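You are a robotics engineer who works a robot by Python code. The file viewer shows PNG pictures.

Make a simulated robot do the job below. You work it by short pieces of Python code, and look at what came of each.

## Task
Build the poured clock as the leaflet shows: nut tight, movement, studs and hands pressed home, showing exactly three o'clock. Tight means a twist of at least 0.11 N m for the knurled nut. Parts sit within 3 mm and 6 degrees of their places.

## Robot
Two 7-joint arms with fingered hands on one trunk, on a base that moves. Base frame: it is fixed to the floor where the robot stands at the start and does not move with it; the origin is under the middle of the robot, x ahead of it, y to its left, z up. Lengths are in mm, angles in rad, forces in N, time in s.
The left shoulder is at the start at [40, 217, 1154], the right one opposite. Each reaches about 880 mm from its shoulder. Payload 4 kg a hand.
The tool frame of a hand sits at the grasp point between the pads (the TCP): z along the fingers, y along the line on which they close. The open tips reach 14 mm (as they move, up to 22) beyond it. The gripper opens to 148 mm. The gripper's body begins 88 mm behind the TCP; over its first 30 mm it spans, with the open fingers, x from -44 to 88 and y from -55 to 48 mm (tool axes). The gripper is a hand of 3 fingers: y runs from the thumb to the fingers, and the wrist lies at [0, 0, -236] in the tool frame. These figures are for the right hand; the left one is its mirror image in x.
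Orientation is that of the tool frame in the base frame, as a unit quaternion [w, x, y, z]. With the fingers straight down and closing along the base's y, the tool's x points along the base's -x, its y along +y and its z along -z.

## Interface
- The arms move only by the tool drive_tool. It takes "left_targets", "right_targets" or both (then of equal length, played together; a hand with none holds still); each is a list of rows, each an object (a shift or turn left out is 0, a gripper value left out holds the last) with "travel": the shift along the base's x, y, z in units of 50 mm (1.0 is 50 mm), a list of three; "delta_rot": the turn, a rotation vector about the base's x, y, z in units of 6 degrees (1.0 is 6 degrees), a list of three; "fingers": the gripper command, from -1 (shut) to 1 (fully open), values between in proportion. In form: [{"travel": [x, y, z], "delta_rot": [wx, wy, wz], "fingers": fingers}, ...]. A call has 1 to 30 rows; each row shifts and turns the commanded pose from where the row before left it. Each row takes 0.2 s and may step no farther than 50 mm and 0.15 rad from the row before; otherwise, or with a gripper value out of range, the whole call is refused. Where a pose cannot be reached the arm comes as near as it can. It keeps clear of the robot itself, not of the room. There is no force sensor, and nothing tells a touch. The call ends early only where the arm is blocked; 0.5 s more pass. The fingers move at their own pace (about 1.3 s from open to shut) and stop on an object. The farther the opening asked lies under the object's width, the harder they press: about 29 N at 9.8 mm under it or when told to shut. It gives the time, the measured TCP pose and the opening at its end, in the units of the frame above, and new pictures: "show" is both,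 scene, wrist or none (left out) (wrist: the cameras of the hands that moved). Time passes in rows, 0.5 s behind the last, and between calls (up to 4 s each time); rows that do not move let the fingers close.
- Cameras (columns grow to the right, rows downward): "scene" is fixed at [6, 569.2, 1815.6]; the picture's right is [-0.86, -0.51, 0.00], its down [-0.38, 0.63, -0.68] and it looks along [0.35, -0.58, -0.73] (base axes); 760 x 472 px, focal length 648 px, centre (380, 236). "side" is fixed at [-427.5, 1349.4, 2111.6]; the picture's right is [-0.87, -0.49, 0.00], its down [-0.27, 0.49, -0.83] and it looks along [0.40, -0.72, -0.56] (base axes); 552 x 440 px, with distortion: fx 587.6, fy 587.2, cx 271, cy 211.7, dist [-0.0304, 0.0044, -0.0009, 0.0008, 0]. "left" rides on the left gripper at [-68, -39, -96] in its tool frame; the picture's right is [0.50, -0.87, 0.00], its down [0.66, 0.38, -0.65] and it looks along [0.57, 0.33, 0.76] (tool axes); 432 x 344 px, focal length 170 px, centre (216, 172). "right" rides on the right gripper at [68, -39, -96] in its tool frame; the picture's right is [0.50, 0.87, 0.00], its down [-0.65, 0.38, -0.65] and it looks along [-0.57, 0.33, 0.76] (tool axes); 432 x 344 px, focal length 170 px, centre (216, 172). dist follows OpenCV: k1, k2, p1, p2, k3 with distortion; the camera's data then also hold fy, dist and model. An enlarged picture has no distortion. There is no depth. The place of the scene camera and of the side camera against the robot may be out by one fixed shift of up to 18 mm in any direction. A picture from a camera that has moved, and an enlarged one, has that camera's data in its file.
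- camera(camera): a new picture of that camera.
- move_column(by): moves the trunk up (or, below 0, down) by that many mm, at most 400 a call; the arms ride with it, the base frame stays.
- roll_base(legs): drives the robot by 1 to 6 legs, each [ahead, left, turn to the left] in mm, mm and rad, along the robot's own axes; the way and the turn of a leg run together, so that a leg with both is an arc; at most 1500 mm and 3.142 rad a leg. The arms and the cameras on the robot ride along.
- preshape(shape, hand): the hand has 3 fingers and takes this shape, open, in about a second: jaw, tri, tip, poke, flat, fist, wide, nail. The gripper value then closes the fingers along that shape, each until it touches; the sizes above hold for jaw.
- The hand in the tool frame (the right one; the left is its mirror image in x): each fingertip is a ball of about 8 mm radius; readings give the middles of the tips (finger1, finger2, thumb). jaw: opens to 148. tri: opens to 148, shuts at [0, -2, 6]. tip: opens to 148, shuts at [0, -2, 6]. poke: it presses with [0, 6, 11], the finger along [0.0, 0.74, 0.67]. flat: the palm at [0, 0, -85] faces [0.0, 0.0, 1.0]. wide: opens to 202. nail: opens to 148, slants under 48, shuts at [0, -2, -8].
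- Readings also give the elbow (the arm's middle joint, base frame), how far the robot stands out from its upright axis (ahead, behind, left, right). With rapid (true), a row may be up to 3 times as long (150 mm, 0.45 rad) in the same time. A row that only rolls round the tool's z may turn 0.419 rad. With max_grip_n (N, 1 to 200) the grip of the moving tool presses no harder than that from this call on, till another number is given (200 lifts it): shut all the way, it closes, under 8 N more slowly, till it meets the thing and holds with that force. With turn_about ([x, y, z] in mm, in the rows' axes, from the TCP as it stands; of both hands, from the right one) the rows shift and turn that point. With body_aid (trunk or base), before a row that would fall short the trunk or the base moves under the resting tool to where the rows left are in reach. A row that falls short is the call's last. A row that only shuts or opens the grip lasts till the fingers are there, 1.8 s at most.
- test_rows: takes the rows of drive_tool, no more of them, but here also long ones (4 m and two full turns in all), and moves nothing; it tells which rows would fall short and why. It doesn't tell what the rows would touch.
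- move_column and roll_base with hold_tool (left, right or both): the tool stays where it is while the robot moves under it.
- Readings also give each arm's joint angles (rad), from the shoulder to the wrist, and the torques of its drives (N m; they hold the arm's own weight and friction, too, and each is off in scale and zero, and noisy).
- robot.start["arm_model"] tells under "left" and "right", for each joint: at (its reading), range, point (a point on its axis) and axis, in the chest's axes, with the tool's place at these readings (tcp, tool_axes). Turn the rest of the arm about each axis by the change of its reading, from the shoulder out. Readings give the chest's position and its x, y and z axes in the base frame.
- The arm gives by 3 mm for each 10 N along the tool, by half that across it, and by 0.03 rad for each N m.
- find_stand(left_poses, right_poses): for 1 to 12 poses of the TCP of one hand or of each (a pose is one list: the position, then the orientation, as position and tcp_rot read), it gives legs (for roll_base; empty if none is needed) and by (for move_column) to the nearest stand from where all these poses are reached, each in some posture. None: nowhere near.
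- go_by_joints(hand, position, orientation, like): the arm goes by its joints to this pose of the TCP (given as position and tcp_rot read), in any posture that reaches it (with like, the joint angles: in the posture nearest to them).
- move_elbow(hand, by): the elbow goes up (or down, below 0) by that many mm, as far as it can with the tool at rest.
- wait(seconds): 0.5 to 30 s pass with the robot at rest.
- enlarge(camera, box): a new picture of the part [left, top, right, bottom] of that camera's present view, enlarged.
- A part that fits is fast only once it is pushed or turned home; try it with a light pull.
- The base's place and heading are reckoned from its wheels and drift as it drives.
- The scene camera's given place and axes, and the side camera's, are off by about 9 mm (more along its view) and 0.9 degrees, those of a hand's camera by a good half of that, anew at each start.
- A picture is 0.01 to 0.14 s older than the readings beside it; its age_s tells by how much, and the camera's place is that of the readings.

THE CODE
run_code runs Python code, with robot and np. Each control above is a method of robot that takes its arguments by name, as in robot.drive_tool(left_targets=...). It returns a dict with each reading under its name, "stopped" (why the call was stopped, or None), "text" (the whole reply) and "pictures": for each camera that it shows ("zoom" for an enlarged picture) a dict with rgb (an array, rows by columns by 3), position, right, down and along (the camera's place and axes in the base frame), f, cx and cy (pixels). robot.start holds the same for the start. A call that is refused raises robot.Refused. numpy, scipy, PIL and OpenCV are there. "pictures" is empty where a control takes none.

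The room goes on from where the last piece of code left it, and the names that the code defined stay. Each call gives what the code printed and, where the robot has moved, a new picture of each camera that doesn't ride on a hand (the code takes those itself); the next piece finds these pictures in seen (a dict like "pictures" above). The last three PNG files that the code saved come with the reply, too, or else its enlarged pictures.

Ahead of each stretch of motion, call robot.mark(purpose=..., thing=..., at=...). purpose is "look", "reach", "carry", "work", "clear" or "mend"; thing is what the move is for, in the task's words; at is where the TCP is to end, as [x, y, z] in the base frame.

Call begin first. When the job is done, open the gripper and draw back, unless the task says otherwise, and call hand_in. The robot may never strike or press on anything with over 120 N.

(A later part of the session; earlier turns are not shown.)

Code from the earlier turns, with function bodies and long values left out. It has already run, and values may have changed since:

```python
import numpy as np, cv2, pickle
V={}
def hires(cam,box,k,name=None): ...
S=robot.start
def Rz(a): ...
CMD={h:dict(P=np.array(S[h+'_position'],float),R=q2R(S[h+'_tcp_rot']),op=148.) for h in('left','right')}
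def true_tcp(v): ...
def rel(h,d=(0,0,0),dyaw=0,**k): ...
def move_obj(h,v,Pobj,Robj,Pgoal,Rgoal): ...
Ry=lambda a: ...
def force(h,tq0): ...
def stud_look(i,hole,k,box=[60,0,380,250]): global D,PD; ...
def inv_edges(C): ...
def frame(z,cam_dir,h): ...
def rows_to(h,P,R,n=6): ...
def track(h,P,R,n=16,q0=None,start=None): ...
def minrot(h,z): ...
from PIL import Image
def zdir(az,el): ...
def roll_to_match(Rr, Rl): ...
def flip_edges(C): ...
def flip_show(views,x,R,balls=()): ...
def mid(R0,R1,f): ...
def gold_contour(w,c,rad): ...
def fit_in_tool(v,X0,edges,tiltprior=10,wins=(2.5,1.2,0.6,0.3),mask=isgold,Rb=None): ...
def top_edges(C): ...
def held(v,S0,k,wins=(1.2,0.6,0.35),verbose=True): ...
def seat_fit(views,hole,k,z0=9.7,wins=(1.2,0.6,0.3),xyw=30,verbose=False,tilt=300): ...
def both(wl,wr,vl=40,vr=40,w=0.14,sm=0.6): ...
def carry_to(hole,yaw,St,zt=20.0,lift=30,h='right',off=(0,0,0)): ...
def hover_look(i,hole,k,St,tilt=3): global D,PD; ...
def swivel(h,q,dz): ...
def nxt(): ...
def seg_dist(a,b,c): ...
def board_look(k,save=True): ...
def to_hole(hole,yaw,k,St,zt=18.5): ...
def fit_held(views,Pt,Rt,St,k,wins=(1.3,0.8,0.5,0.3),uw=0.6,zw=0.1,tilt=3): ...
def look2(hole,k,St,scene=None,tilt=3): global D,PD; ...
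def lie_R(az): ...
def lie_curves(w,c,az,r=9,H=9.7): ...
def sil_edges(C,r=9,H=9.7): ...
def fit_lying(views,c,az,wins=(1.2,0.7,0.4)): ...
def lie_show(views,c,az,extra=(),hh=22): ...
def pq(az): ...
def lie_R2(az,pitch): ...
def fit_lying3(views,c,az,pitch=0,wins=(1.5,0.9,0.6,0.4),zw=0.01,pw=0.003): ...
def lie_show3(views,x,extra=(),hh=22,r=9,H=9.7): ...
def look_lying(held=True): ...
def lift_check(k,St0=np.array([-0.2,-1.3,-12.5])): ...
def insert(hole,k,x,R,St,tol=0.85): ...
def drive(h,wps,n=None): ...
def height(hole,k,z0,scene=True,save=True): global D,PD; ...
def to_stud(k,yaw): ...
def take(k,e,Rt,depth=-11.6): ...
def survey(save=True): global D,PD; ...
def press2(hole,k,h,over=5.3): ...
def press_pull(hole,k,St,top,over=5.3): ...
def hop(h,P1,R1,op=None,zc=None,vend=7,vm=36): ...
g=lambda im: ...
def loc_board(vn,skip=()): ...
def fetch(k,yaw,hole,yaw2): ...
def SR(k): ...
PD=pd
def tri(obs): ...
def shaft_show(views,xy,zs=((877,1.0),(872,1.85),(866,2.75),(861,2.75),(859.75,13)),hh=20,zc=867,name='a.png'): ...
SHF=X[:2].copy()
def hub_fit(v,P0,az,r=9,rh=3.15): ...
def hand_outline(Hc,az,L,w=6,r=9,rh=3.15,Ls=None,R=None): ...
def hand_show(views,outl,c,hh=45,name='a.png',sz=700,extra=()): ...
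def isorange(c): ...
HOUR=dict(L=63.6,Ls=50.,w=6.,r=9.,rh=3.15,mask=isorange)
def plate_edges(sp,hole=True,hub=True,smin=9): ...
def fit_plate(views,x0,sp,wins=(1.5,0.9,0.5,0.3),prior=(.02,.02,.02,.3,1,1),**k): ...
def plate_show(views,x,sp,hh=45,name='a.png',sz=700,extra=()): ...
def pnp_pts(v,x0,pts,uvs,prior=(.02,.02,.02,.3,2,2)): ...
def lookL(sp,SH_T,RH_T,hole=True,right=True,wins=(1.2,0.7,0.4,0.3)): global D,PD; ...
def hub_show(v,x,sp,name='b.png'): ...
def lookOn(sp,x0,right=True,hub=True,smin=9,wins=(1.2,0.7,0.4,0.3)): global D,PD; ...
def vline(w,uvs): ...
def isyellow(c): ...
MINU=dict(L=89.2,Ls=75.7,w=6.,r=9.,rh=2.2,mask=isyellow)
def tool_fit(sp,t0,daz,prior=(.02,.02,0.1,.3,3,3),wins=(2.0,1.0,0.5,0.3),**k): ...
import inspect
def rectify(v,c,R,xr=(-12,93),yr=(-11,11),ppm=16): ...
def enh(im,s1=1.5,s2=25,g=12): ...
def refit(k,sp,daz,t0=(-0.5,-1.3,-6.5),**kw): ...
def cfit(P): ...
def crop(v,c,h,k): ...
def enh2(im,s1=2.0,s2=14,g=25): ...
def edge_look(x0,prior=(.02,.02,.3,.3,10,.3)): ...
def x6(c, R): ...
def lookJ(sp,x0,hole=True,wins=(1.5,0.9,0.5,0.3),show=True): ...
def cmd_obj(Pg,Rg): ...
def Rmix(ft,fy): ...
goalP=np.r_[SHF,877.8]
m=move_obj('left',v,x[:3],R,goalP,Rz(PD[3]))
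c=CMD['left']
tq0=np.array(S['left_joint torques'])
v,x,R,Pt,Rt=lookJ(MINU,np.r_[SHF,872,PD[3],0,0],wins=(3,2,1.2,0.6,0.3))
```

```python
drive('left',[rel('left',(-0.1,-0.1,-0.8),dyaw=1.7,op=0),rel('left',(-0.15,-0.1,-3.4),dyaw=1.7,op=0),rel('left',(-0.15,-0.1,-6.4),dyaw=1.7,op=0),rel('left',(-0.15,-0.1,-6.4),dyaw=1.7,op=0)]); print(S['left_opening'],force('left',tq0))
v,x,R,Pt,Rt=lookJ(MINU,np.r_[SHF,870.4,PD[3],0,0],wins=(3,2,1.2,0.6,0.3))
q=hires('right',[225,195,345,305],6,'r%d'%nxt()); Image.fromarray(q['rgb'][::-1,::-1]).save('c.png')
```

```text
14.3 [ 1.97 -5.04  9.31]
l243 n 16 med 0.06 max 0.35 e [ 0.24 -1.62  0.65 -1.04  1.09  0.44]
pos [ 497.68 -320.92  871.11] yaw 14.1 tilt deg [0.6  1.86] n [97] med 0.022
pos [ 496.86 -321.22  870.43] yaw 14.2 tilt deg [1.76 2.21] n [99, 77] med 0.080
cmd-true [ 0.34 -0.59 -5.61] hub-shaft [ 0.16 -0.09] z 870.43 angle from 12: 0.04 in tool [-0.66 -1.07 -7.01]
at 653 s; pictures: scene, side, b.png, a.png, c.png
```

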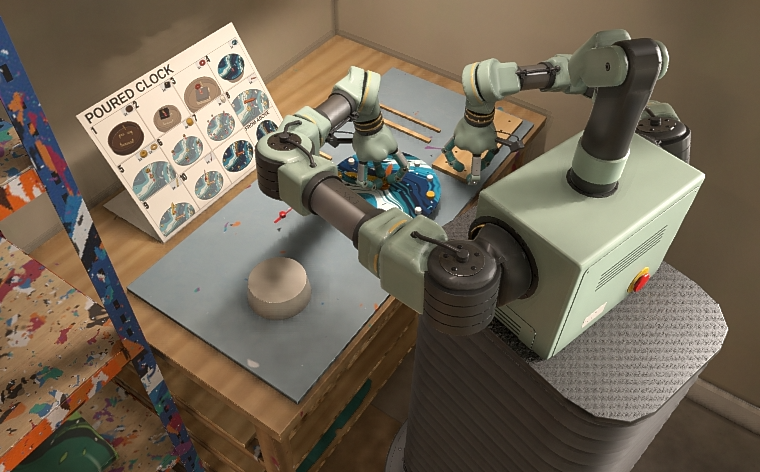

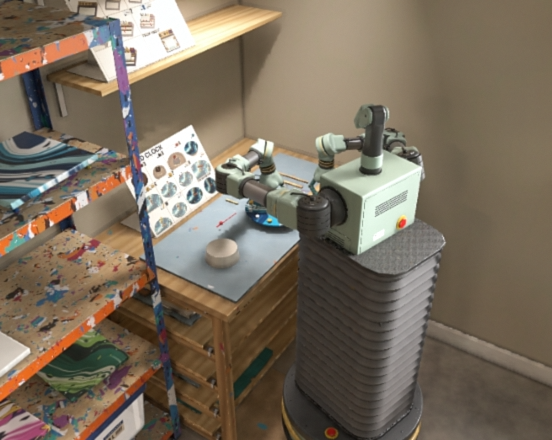

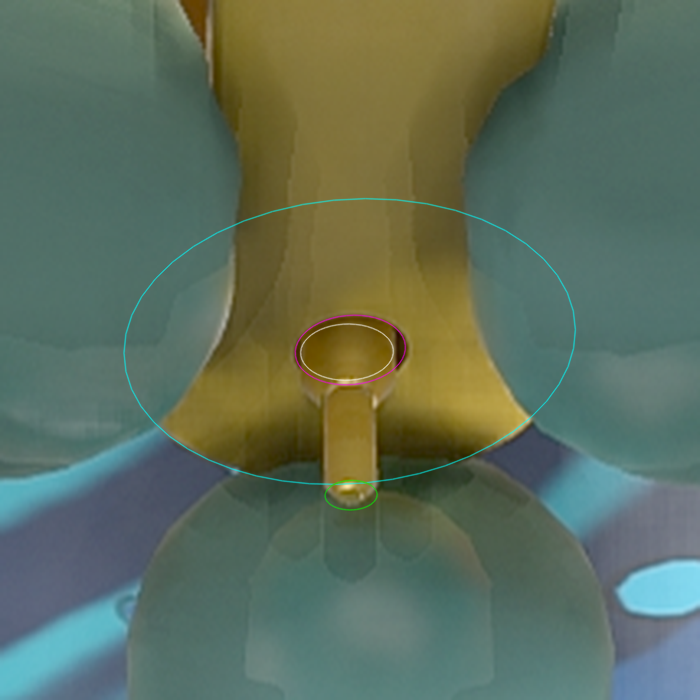

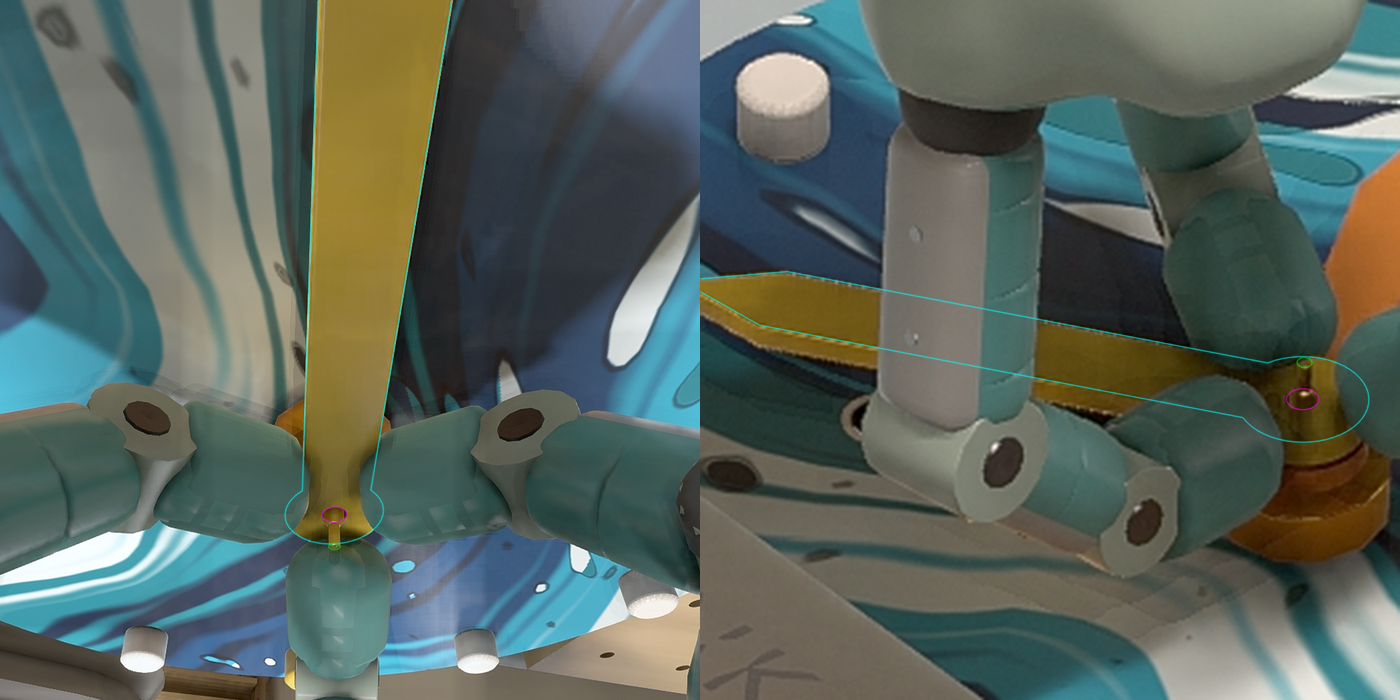

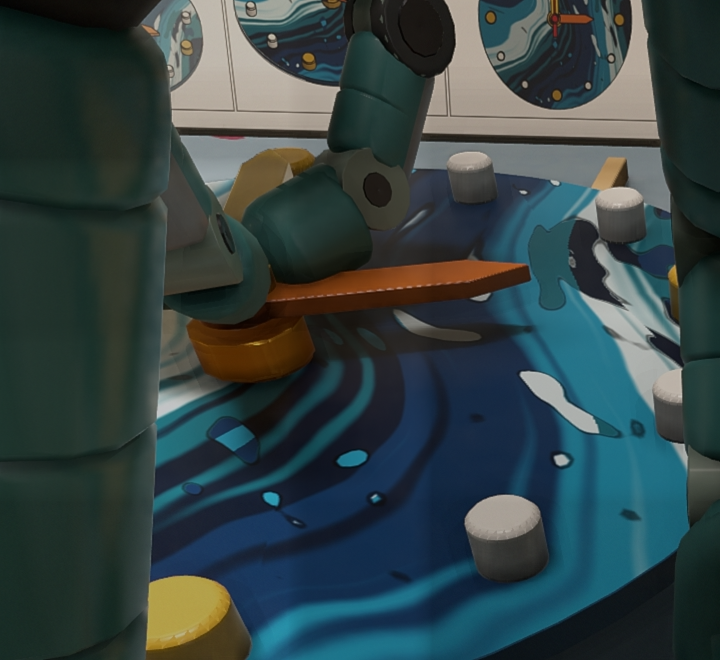

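```python
XM=x.copy(); RM=R.copy(); vM=v
for k,z in [('l209',869.8),('l210',867.5),('l211',865.5),('l212',865.4),('l213',865.4)]:
    vv=V[k]; Pt_,Rt_=true_tcp(vv)
    vs=[vv]+([V['sc'+k[1:]]] if 'sc'+k[1:] in V else [])
    xx,R__=fit_plate([vv],np.r_[SHF,z,np.radians(-75.2),0,0],HOUR,wins=(2,1.2,0.6,0.3),prior=(.02,.02,0.1,.3,1,1))
    print(k,'off',xx[:2]-SHF,'in tool',Rt_.T@(xx[:3]-Pt_),'TCP',Pt_,'read',vv['tp'])
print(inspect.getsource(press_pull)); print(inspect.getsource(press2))
```

```text
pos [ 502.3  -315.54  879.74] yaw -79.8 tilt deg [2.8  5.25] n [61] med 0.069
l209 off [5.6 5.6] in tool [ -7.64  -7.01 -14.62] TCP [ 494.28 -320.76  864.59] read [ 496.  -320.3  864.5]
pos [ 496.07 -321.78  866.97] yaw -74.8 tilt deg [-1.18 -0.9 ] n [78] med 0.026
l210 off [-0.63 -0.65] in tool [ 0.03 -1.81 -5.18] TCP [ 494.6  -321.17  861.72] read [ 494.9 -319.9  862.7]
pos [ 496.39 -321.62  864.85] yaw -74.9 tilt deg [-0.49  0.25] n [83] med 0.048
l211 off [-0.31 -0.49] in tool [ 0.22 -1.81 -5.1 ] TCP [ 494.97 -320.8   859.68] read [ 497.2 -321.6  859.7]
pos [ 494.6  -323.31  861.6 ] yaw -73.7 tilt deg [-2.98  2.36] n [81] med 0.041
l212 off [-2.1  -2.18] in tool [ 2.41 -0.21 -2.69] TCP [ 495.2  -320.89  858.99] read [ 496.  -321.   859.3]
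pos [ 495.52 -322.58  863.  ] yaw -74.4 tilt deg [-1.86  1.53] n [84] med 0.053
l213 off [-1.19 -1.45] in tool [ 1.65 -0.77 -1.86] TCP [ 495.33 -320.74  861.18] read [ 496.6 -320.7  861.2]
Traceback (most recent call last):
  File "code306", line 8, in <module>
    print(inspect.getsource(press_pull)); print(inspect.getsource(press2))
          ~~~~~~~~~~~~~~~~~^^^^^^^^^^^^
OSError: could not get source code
at 653 s; pictures: none, as the robot has not moved
```

```python
drive('left',[rel('left',(-0.1,0.3,-1.5),op=0),rel('left',(-0.2,0.6,-3.2),op=0),rel('left',(-0.2,0.6,-4.2),op=0),rel('left',(-0.2,0.6,-4.2),op=0)],n=11); print(S['left_opening'],force('left',tq0))
v,x,R,Pt,Rt=lookJ(MINU,np.r_[SHF,870.4,PD[3],0,0],wins=(3,2,1.2,0.6,0.3))
q=hires('right',[225,195,345,305],6,'r%d'%nxt()); Image.fromarray(q['rgb'][::-1,::-1]).save('c.png')
```

```text
14.8 [ 0.04 -2.69 19.48]
l245 n 16 med 0.07 max 0.34 e [-0.79 -0.35  1.03 -0.59 -1.4  -0.1 ]
pos [ 497.79 -320.8   871.22] yaw 14.1 tilt deg [0.41 1.17] n [102] med 0.023
pos [ 496.94 -321.11  870.53] yaw 14.1 tilt deg [0.36 0.96] n [103, 62] med 0.064
cmd-true [ 0.09  0.2  -9.19] hub-shaft [0.24 0.03] z 870.53 angle from 12: 0.12 in tool [-0.74 -0.85 -7.74]
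at 654 s; pictures: scene, side, b.png, a.png, c.png
```

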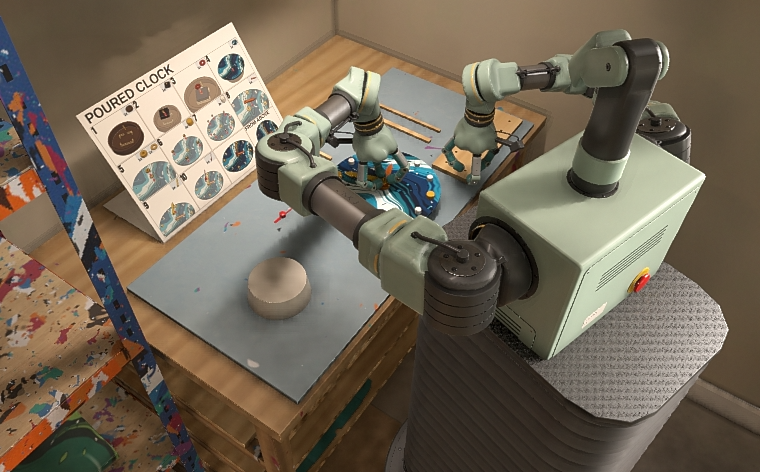

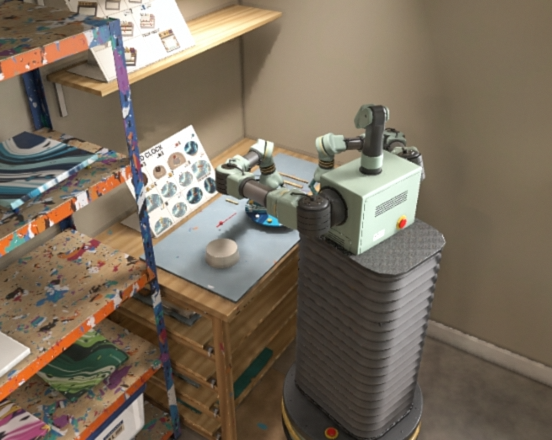

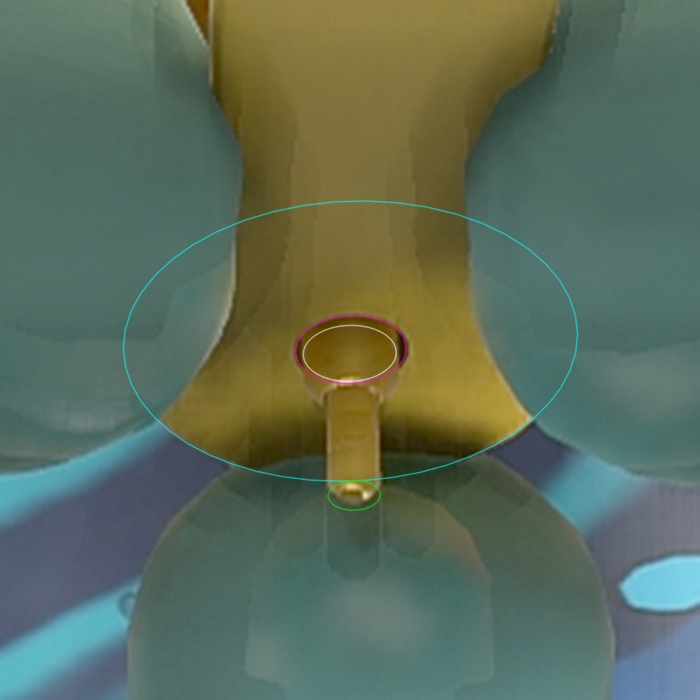

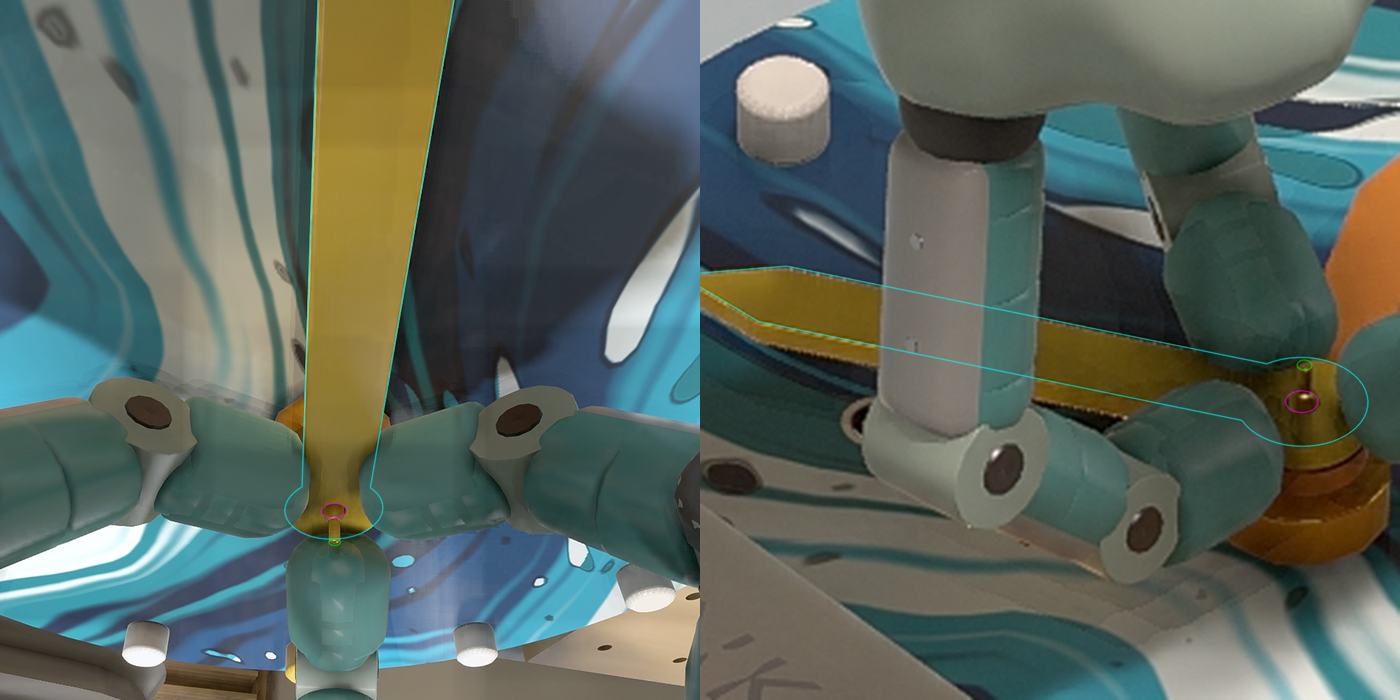

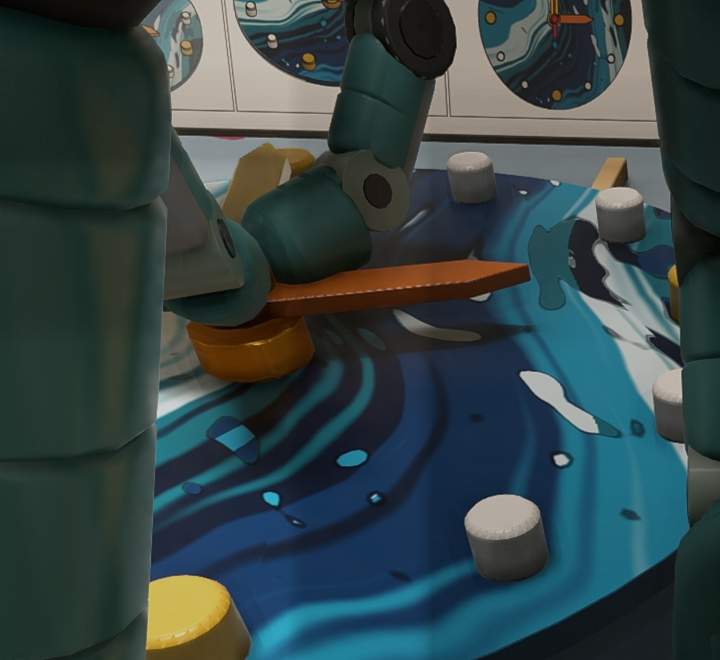

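```python
drive('left',[rel('left',(0.1,-0.4,3.5),op=0),rel('left',(0.3,-0.9,7.0),op=0),rel('left',(0.3,-1.0,8.6),op=0)],n=4); print(S['left_opening'],force('left',tq0))
v,x,R,Pt,Rt=lookJ(MINU,np.r_[SHF,870.4,PD[3],0,0],wins=(2,1.2,0.6,0.3),show=False)
robot.mark(purpose='work',thing='yellow minute hand (light pull)',at=[float(q) for q in CMD['left']['P']+[0,0,3]])
drive('left',[rel('left',(0,0,1.5),op=0),rel('left',(0,0,3.0),op=0)]); print(S['left_opening'],force('left',tq0))
v,x,R,Pt,Rt=lookJ(MINU,np.r_[SHF,871.4,PD[3],0,0],wins=(3,2,1.2,0.6,0.3))
```

```text
13.5 [ 1.72 -4.79  1.49]
l247 n 16 med 0.08 max 0.34 e [-1.47 -0.02 -0.13 -0.66 -0.52  0.32]
pos [ 497.34 -320.86  870.87] yaw 13.6 tilt deg [-1.24  1.92] n [103] med 0.026
pos [ 496.84 -321.04  870.46] yaw 13.6 tilt deg [-1.31  1.93] n [105, 72] med 0.058
cmd-true [ 0.36 -0.97 -1.6 ] hub-shaft [0.14 0.09] z 870.46 angle from 12: 0.63 in tool [-0.81 -0.87 -6.67]
13.4 [ 1.73 -4.24 -1.88]
l248 n 16 med 0.08 max 0.30 e [-0.52 -1.24  0.17  1.04 -0.06  0.19]
pos [ 496.66 -320.66  871.16] yaw 14.4 tilt deg [-1.01  0.89] n [99] med 0.023
pos [ 496.54 -320.73  871.06] yaw 14.4 tilt deg [-0.04  1.17] n [99, 75] med 0.059
cmd-true [ 0.6  -1.66  0.23] hub-shaft [-0.16  0.4 ] z 871.06 angle from 12: -0.14 in tool [-0.61 -1.12 -6.07]
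at 656 s; pictures: scene, side, b.png, a.png
```

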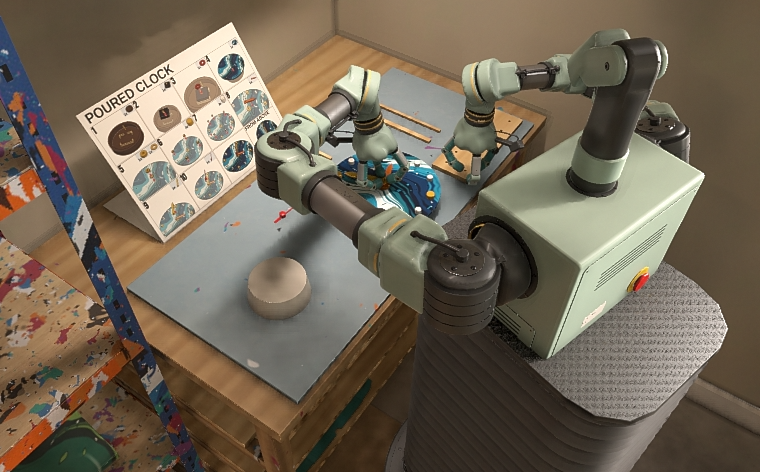

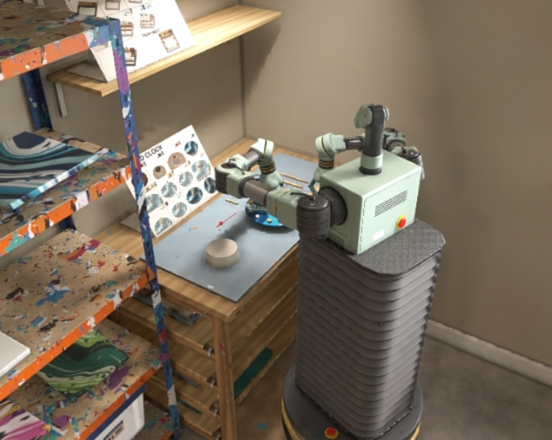

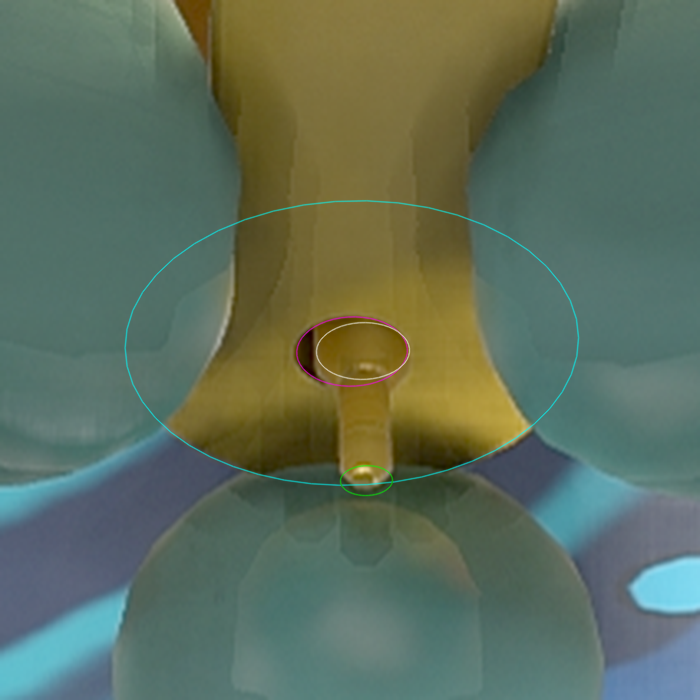

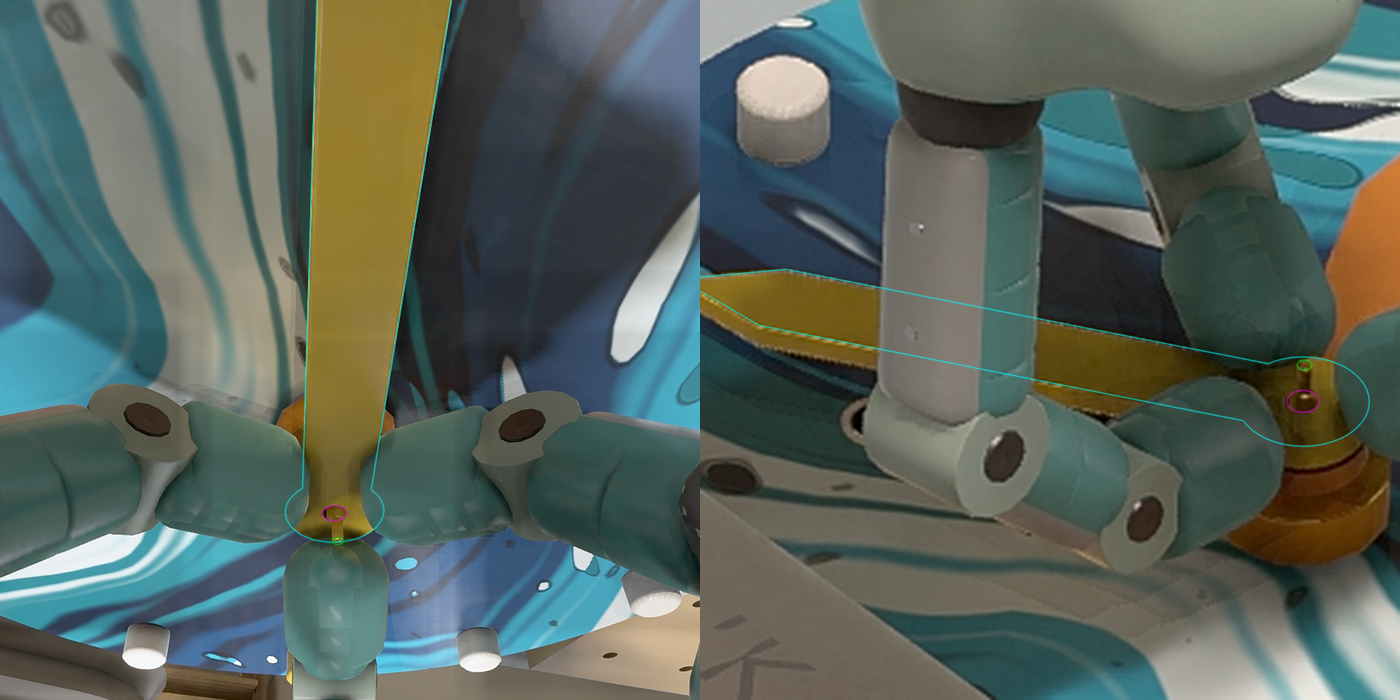

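```python
robot.mark(purpose='work',thing='yellow minute hand (lift fully clear, press home again)',at=[float(q) for q in CMD['left']['P']+[0,0,18]])
drive('left',[rel('left',(0,-0.2,3),op=0),rel('left',(0,-0.2,8),op=0),rel('left',(0,-0.2,14),op=0),rel('left',(0,-0.2,18),op=0)]); print(S['left_opening'])
v,x,R,Pt,Rt=lookJ(MINU,np.r_[SHF,889.3,PD[3],0,0],wins=(3,2,1.2,0.6,0.3))
```

```text
13.1
l249 n 16 med 0.10 max 0.77 e [-0.19 -1.08  0.42  0.7  -0.15 -0.06]
pos [ 496.21 -321.24  890.42] yaw 13.8 tilt deg [-2.16  0.94] n [100] med 0.019
pos [ 496.04 -321.3   890.28] yaw 13.8 tilt deg [-1.7   1.03] n [101, 69] med 0.032
cmd-true [ 1.11 -0.92 -0.94] hub-shaft [-0.66 -0.16] z 890.28 angle from 12: 0.42 in tool [-0.88 -0.88 -6.14]
at 657 s; pictures: scene, side, b.png, a.png
```

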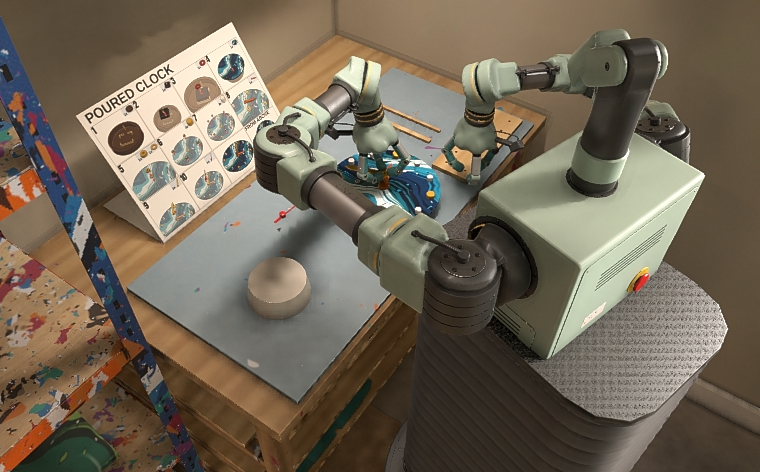

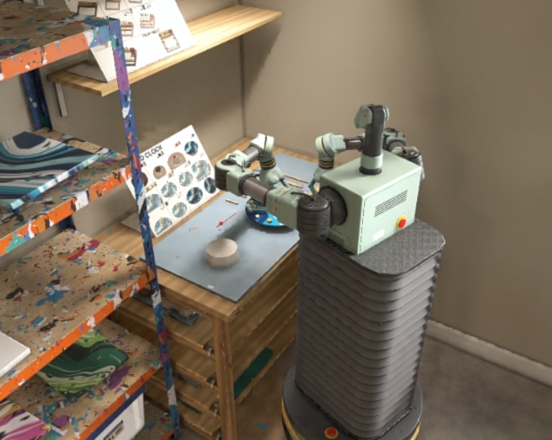

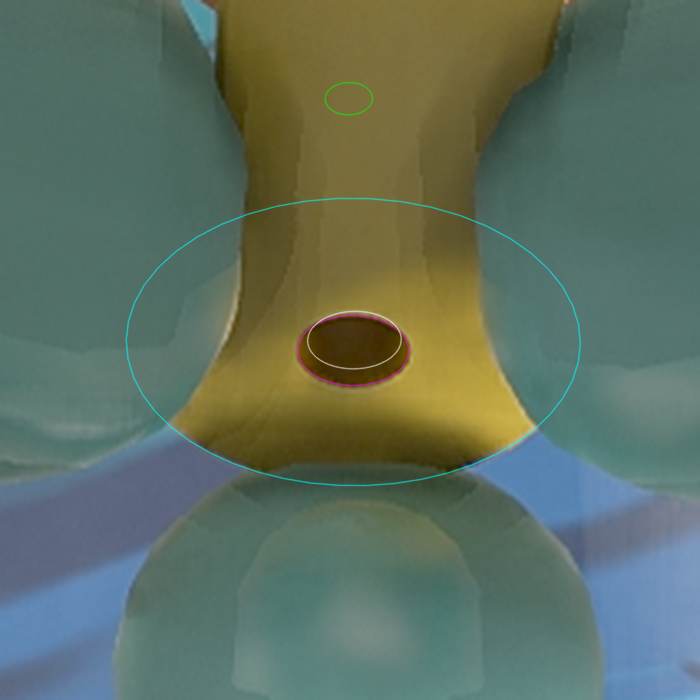

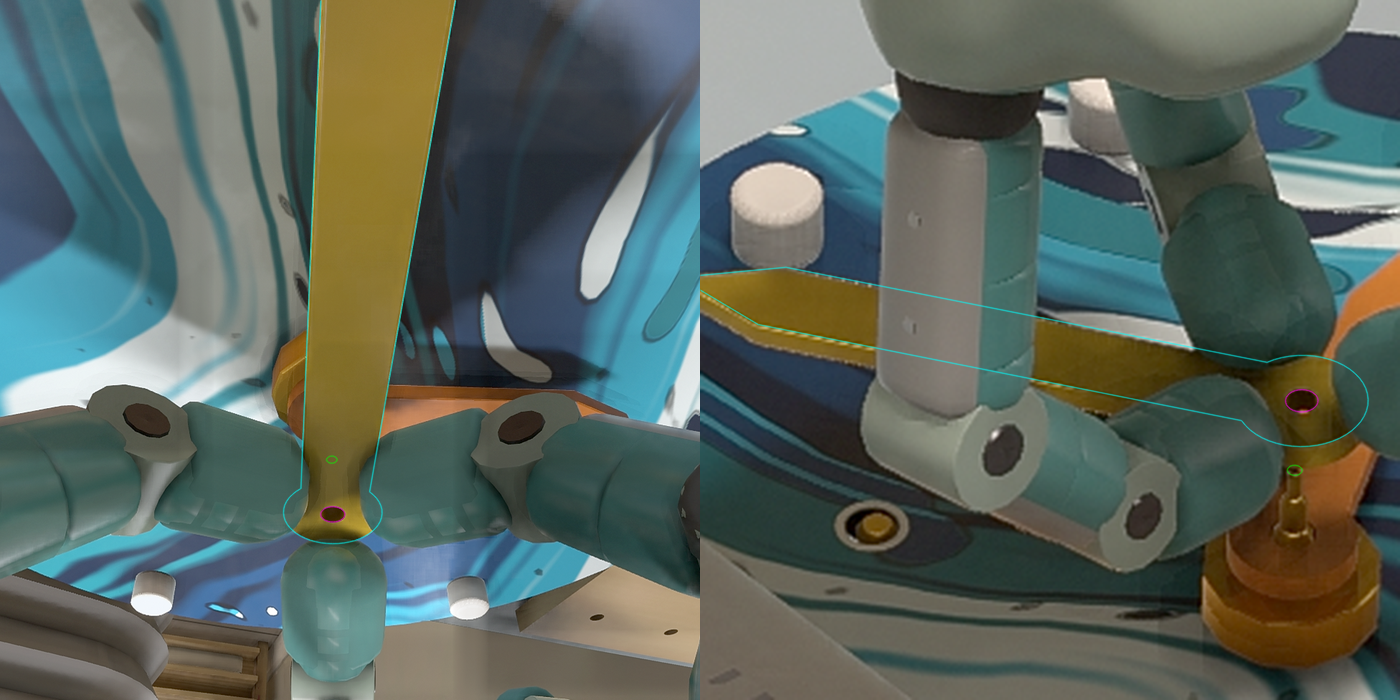

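```python
m=move_obj('left',v,x[:3],R,np.r_[SHF-[0.35,0.05],878.3],mid(R,Rz(PD[3]),0.6)); c=CMD['left']
drive('left',[dict(P=c['P']+(m['P']-c['P'])*a,R=mid(c['R'],m['R'],min(1,1.5*a)),op=0) for a in (0.35,0.7,0.9,1)]); print(S['left_opening'])
v,x,R,Pt,Rt=lookJ(MINU,np.r_[SHF,878.3,PD[3],0,0],wins=(3,2,1.2,0.6,0.3))
```

```text
12.7
l250 n 16 med 0.09 max 0.56 e [-1.02 -0.95 -0.1  -0.86  0.69  0.39]
pos [ 495.1  -321.36  877.23] yaw 17.6 tilt deg [ 0.7  -1.36] n [97] med 0.022
pos [ 495.56 -321.2   877.64] yaw 17.7 tilt deg [ 1.34 -1.51] n [96, 83] med 0.042
cmd-true [ 1.37 -1.35 -0.39] hub-shaft [-1.14 -0.07] z 877.64 angle from 12: -3.48 in tool [-0.19 -0.8  -5.9 ]
at 658 s; pictures: scene, side, b.png, a.png
```

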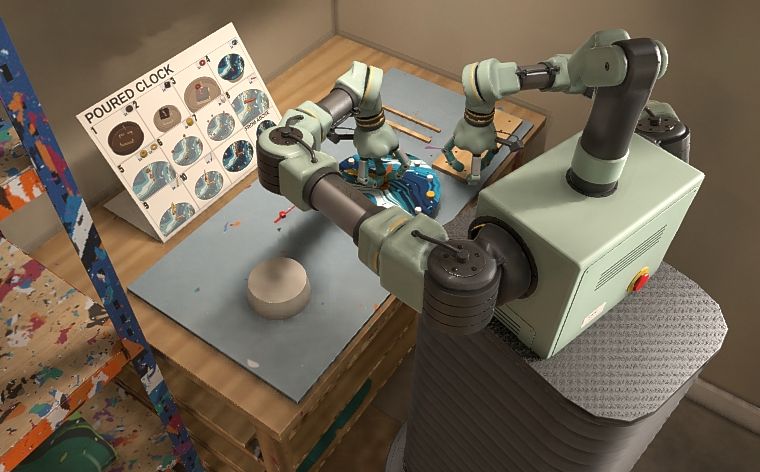

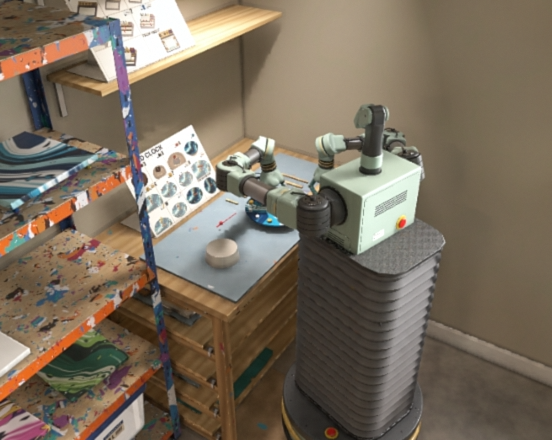

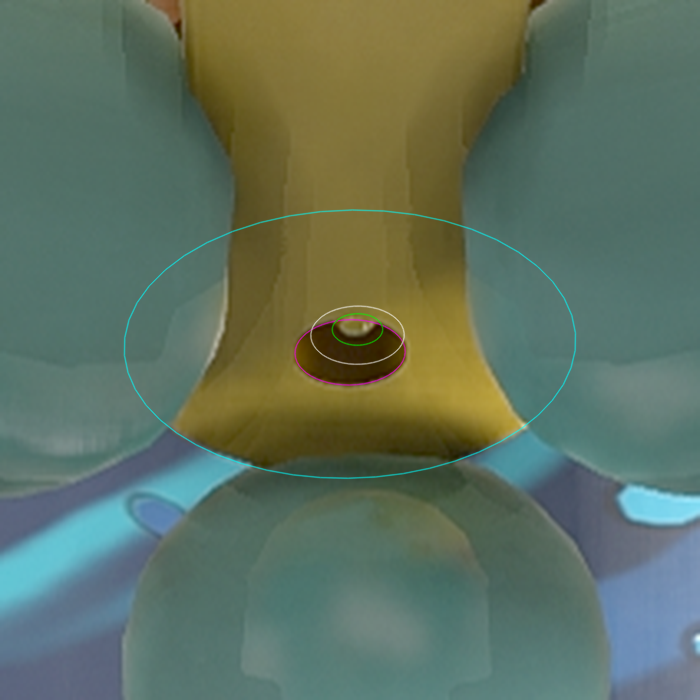

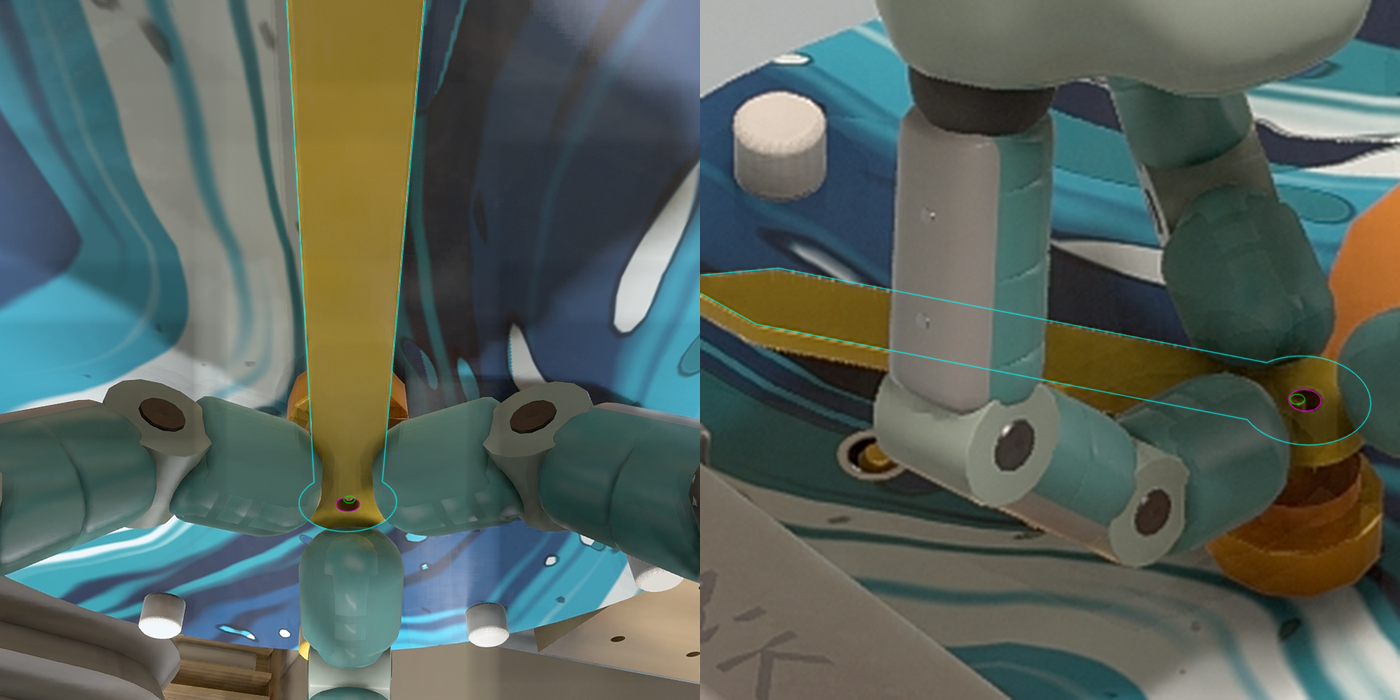

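```python
c=CMD['left']
m1=move_obj('left',v,x[:3],R,np.r_[SHF-[0.25,0],876.6],mid(R,Rz(PD[3]),0.8)); m2=dict(m1,P=m1['P']+[0,0,-4.8])
tq0=np.array(S['left_joint torques'])
drive('left',[dict(m1,op=0),dict(m1,P=m1['P']+[0,0,-1.2],op=0),dict(m1,P=m1['P']+[0,0,-3],op=0),dict(m2,op=0)]); print(S['left_opening'])
v,x,R,Pt,Rt=lookJ(MINU,np.r_[SHF,872,PD[3],0,0],wins=(3,2,1.2,0.6,0.3))
```

```text
12.7
l251 n 15 med 0.07 max 0.26 e [-0.87 -1.52  0.66 -1.12  0.13  3.15]
pos [ 497.51 -320.93  872.54] yaw 15.1 tilt deg [-0.7  -0.22] n [102] med 0.025
pos [ 497.02 -321.08  872.2 ] yaw 15.1 tilt deg [ 0.27 -0.34] n [101, 80] med 0.037
cmd-true [ 0.74 -1.42 -0.84] hub-shaft [0.32 0.05] z 872.20 angle from 12: -0.86 in tool [-0.16 -0.78 -5.83]
at 659 s; pictures: scene, side, b.png, a.png
```

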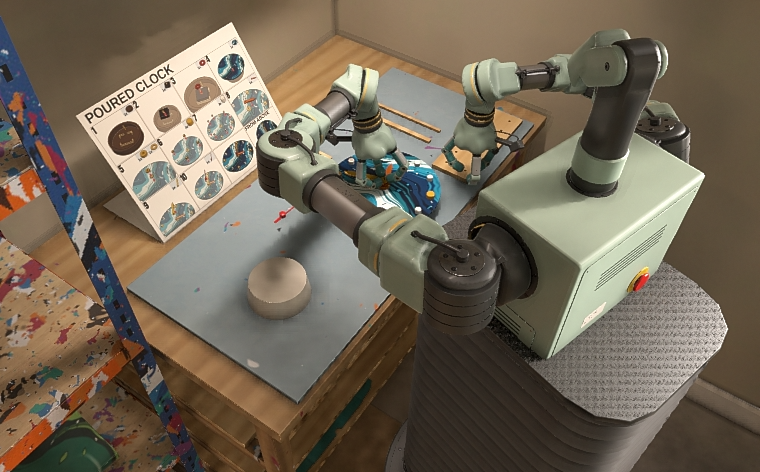

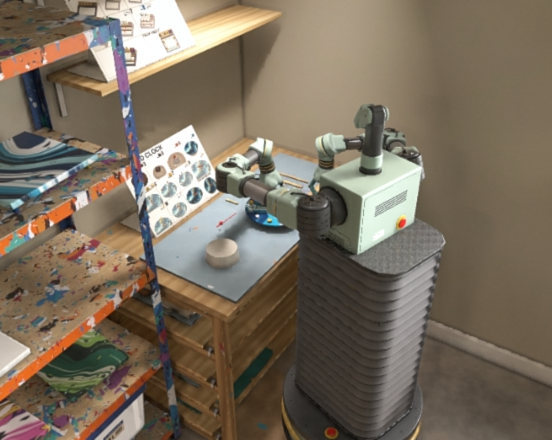

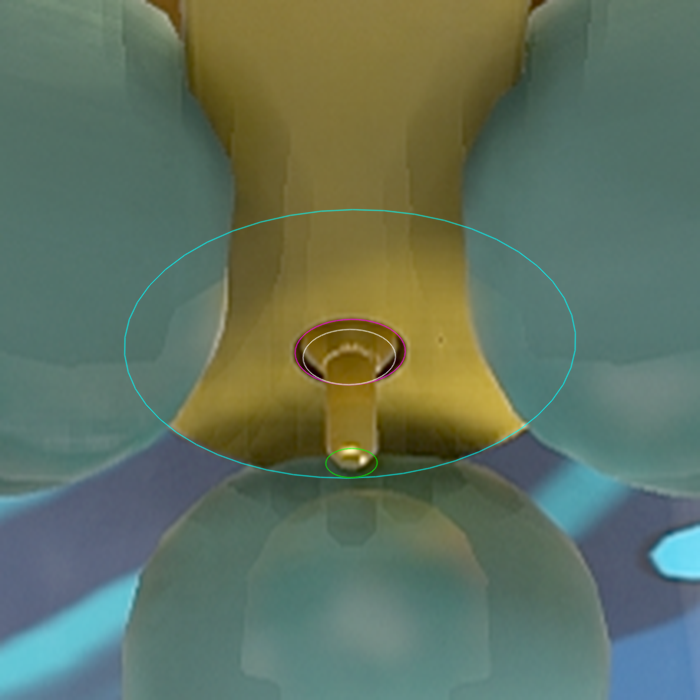

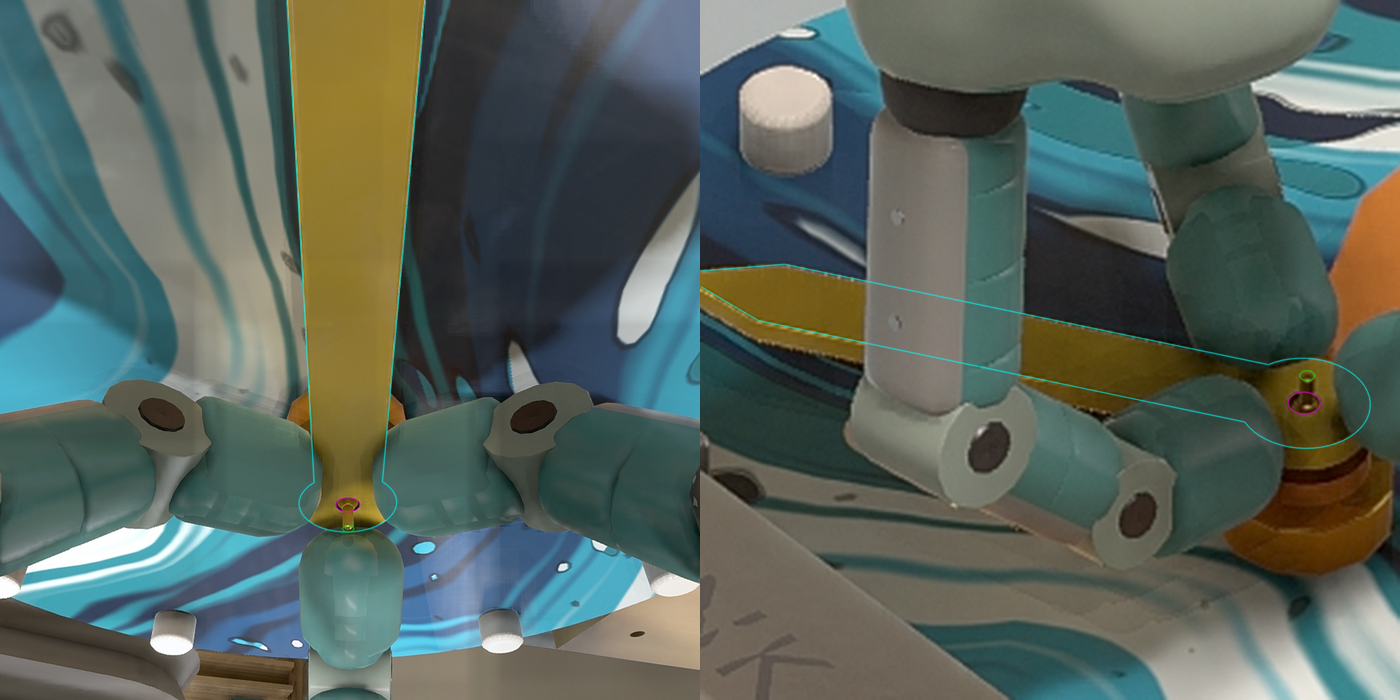

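```python
robot.mark(purpose='work',thing='yellow minute hand (press home, light pull)',at=[float(q) for q in CMD['left']['P']+[0,0,-2]])
drive('left',[rel('left',(-0.2,0,-1.8),dyaw=-0.4,op=0),rel('left',(-0.2,0,-4.5),dyaw=-0.4,op=0),rel('left',(-0.2,0.1,-7.3),dyaw=-0.4,op=0),rel('left',(-0.2,0.1,-7.3),dyaw=-0.4,op=0)],n=6); print(S['left_opening'],force('left',tq0))
v,x,R,Pt,Rt=lookJ(MINU,np.r_[SHF,870.4,PD[3],0,0],wins=(2,1.2,0.6,0.3),show=False)
drive('left',[rel('left',(0,0,2.5),op=0),rel('left',(0,-0.1,5.2),op=0),rel('left',(0,-0.1,7.2),op=0),rel('left',(0,-0.1,8.8),op=0)],n=4); print(S['left_opening'],force('left',tq0))
v,x,R,Pt,Rt=lookJ(MINU,np.r_[SHF,871.4,PD[3],0,0],wins=(3,2,1.2,0.6,0.3))
```

```text
13.8 [ 0.12 -0.52  9.86]
l252 n 16 med 0.06 max 0.59 e [-1.48 -1.53  0.89  1.28 -0.66 -0.42]
pos [ 496.63 -321.37  870.33] yaw 14.3 tilt deg [0.47 1.17] n [44] med 0.045
pos [ 496.77 -321.33  870.44] yaw 14.3 tilt deg [0.46 1.32] n [43, 49] med 0.052
cmd-true [ 1.12 -0.83 -5.53] hub-shaft [ 0.07 -0.19] z 870.44 angle from 12: -0.09 in tool [-0.38 -0.76 -6.75]
13.3 [-1.54 -1.66 -2.25]
l253 n 16 med 0.08 max 0.99 e [-0.38 -0.57  0.35 -0.1  -0.12 -0.82]
pos [ 496.59 -321.1   872.91] yaw 12.3 tilt deg [ 2.17 -0.48] n [98] med 0.038
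pos [ 496.96 -321.02  873.15] yaw 12.2 tilt deg [2.68 0.34] n [100, 81] med 0.061
cmd-true [ 0.78 -1.38  0.01] hub-shaft [0.26 0.12] z 873.15 angle from 12: 1.98 in tool [-0.31 -0.78 -6.18]
at 661 s; pictures: scene, side, b.png, a.png
```

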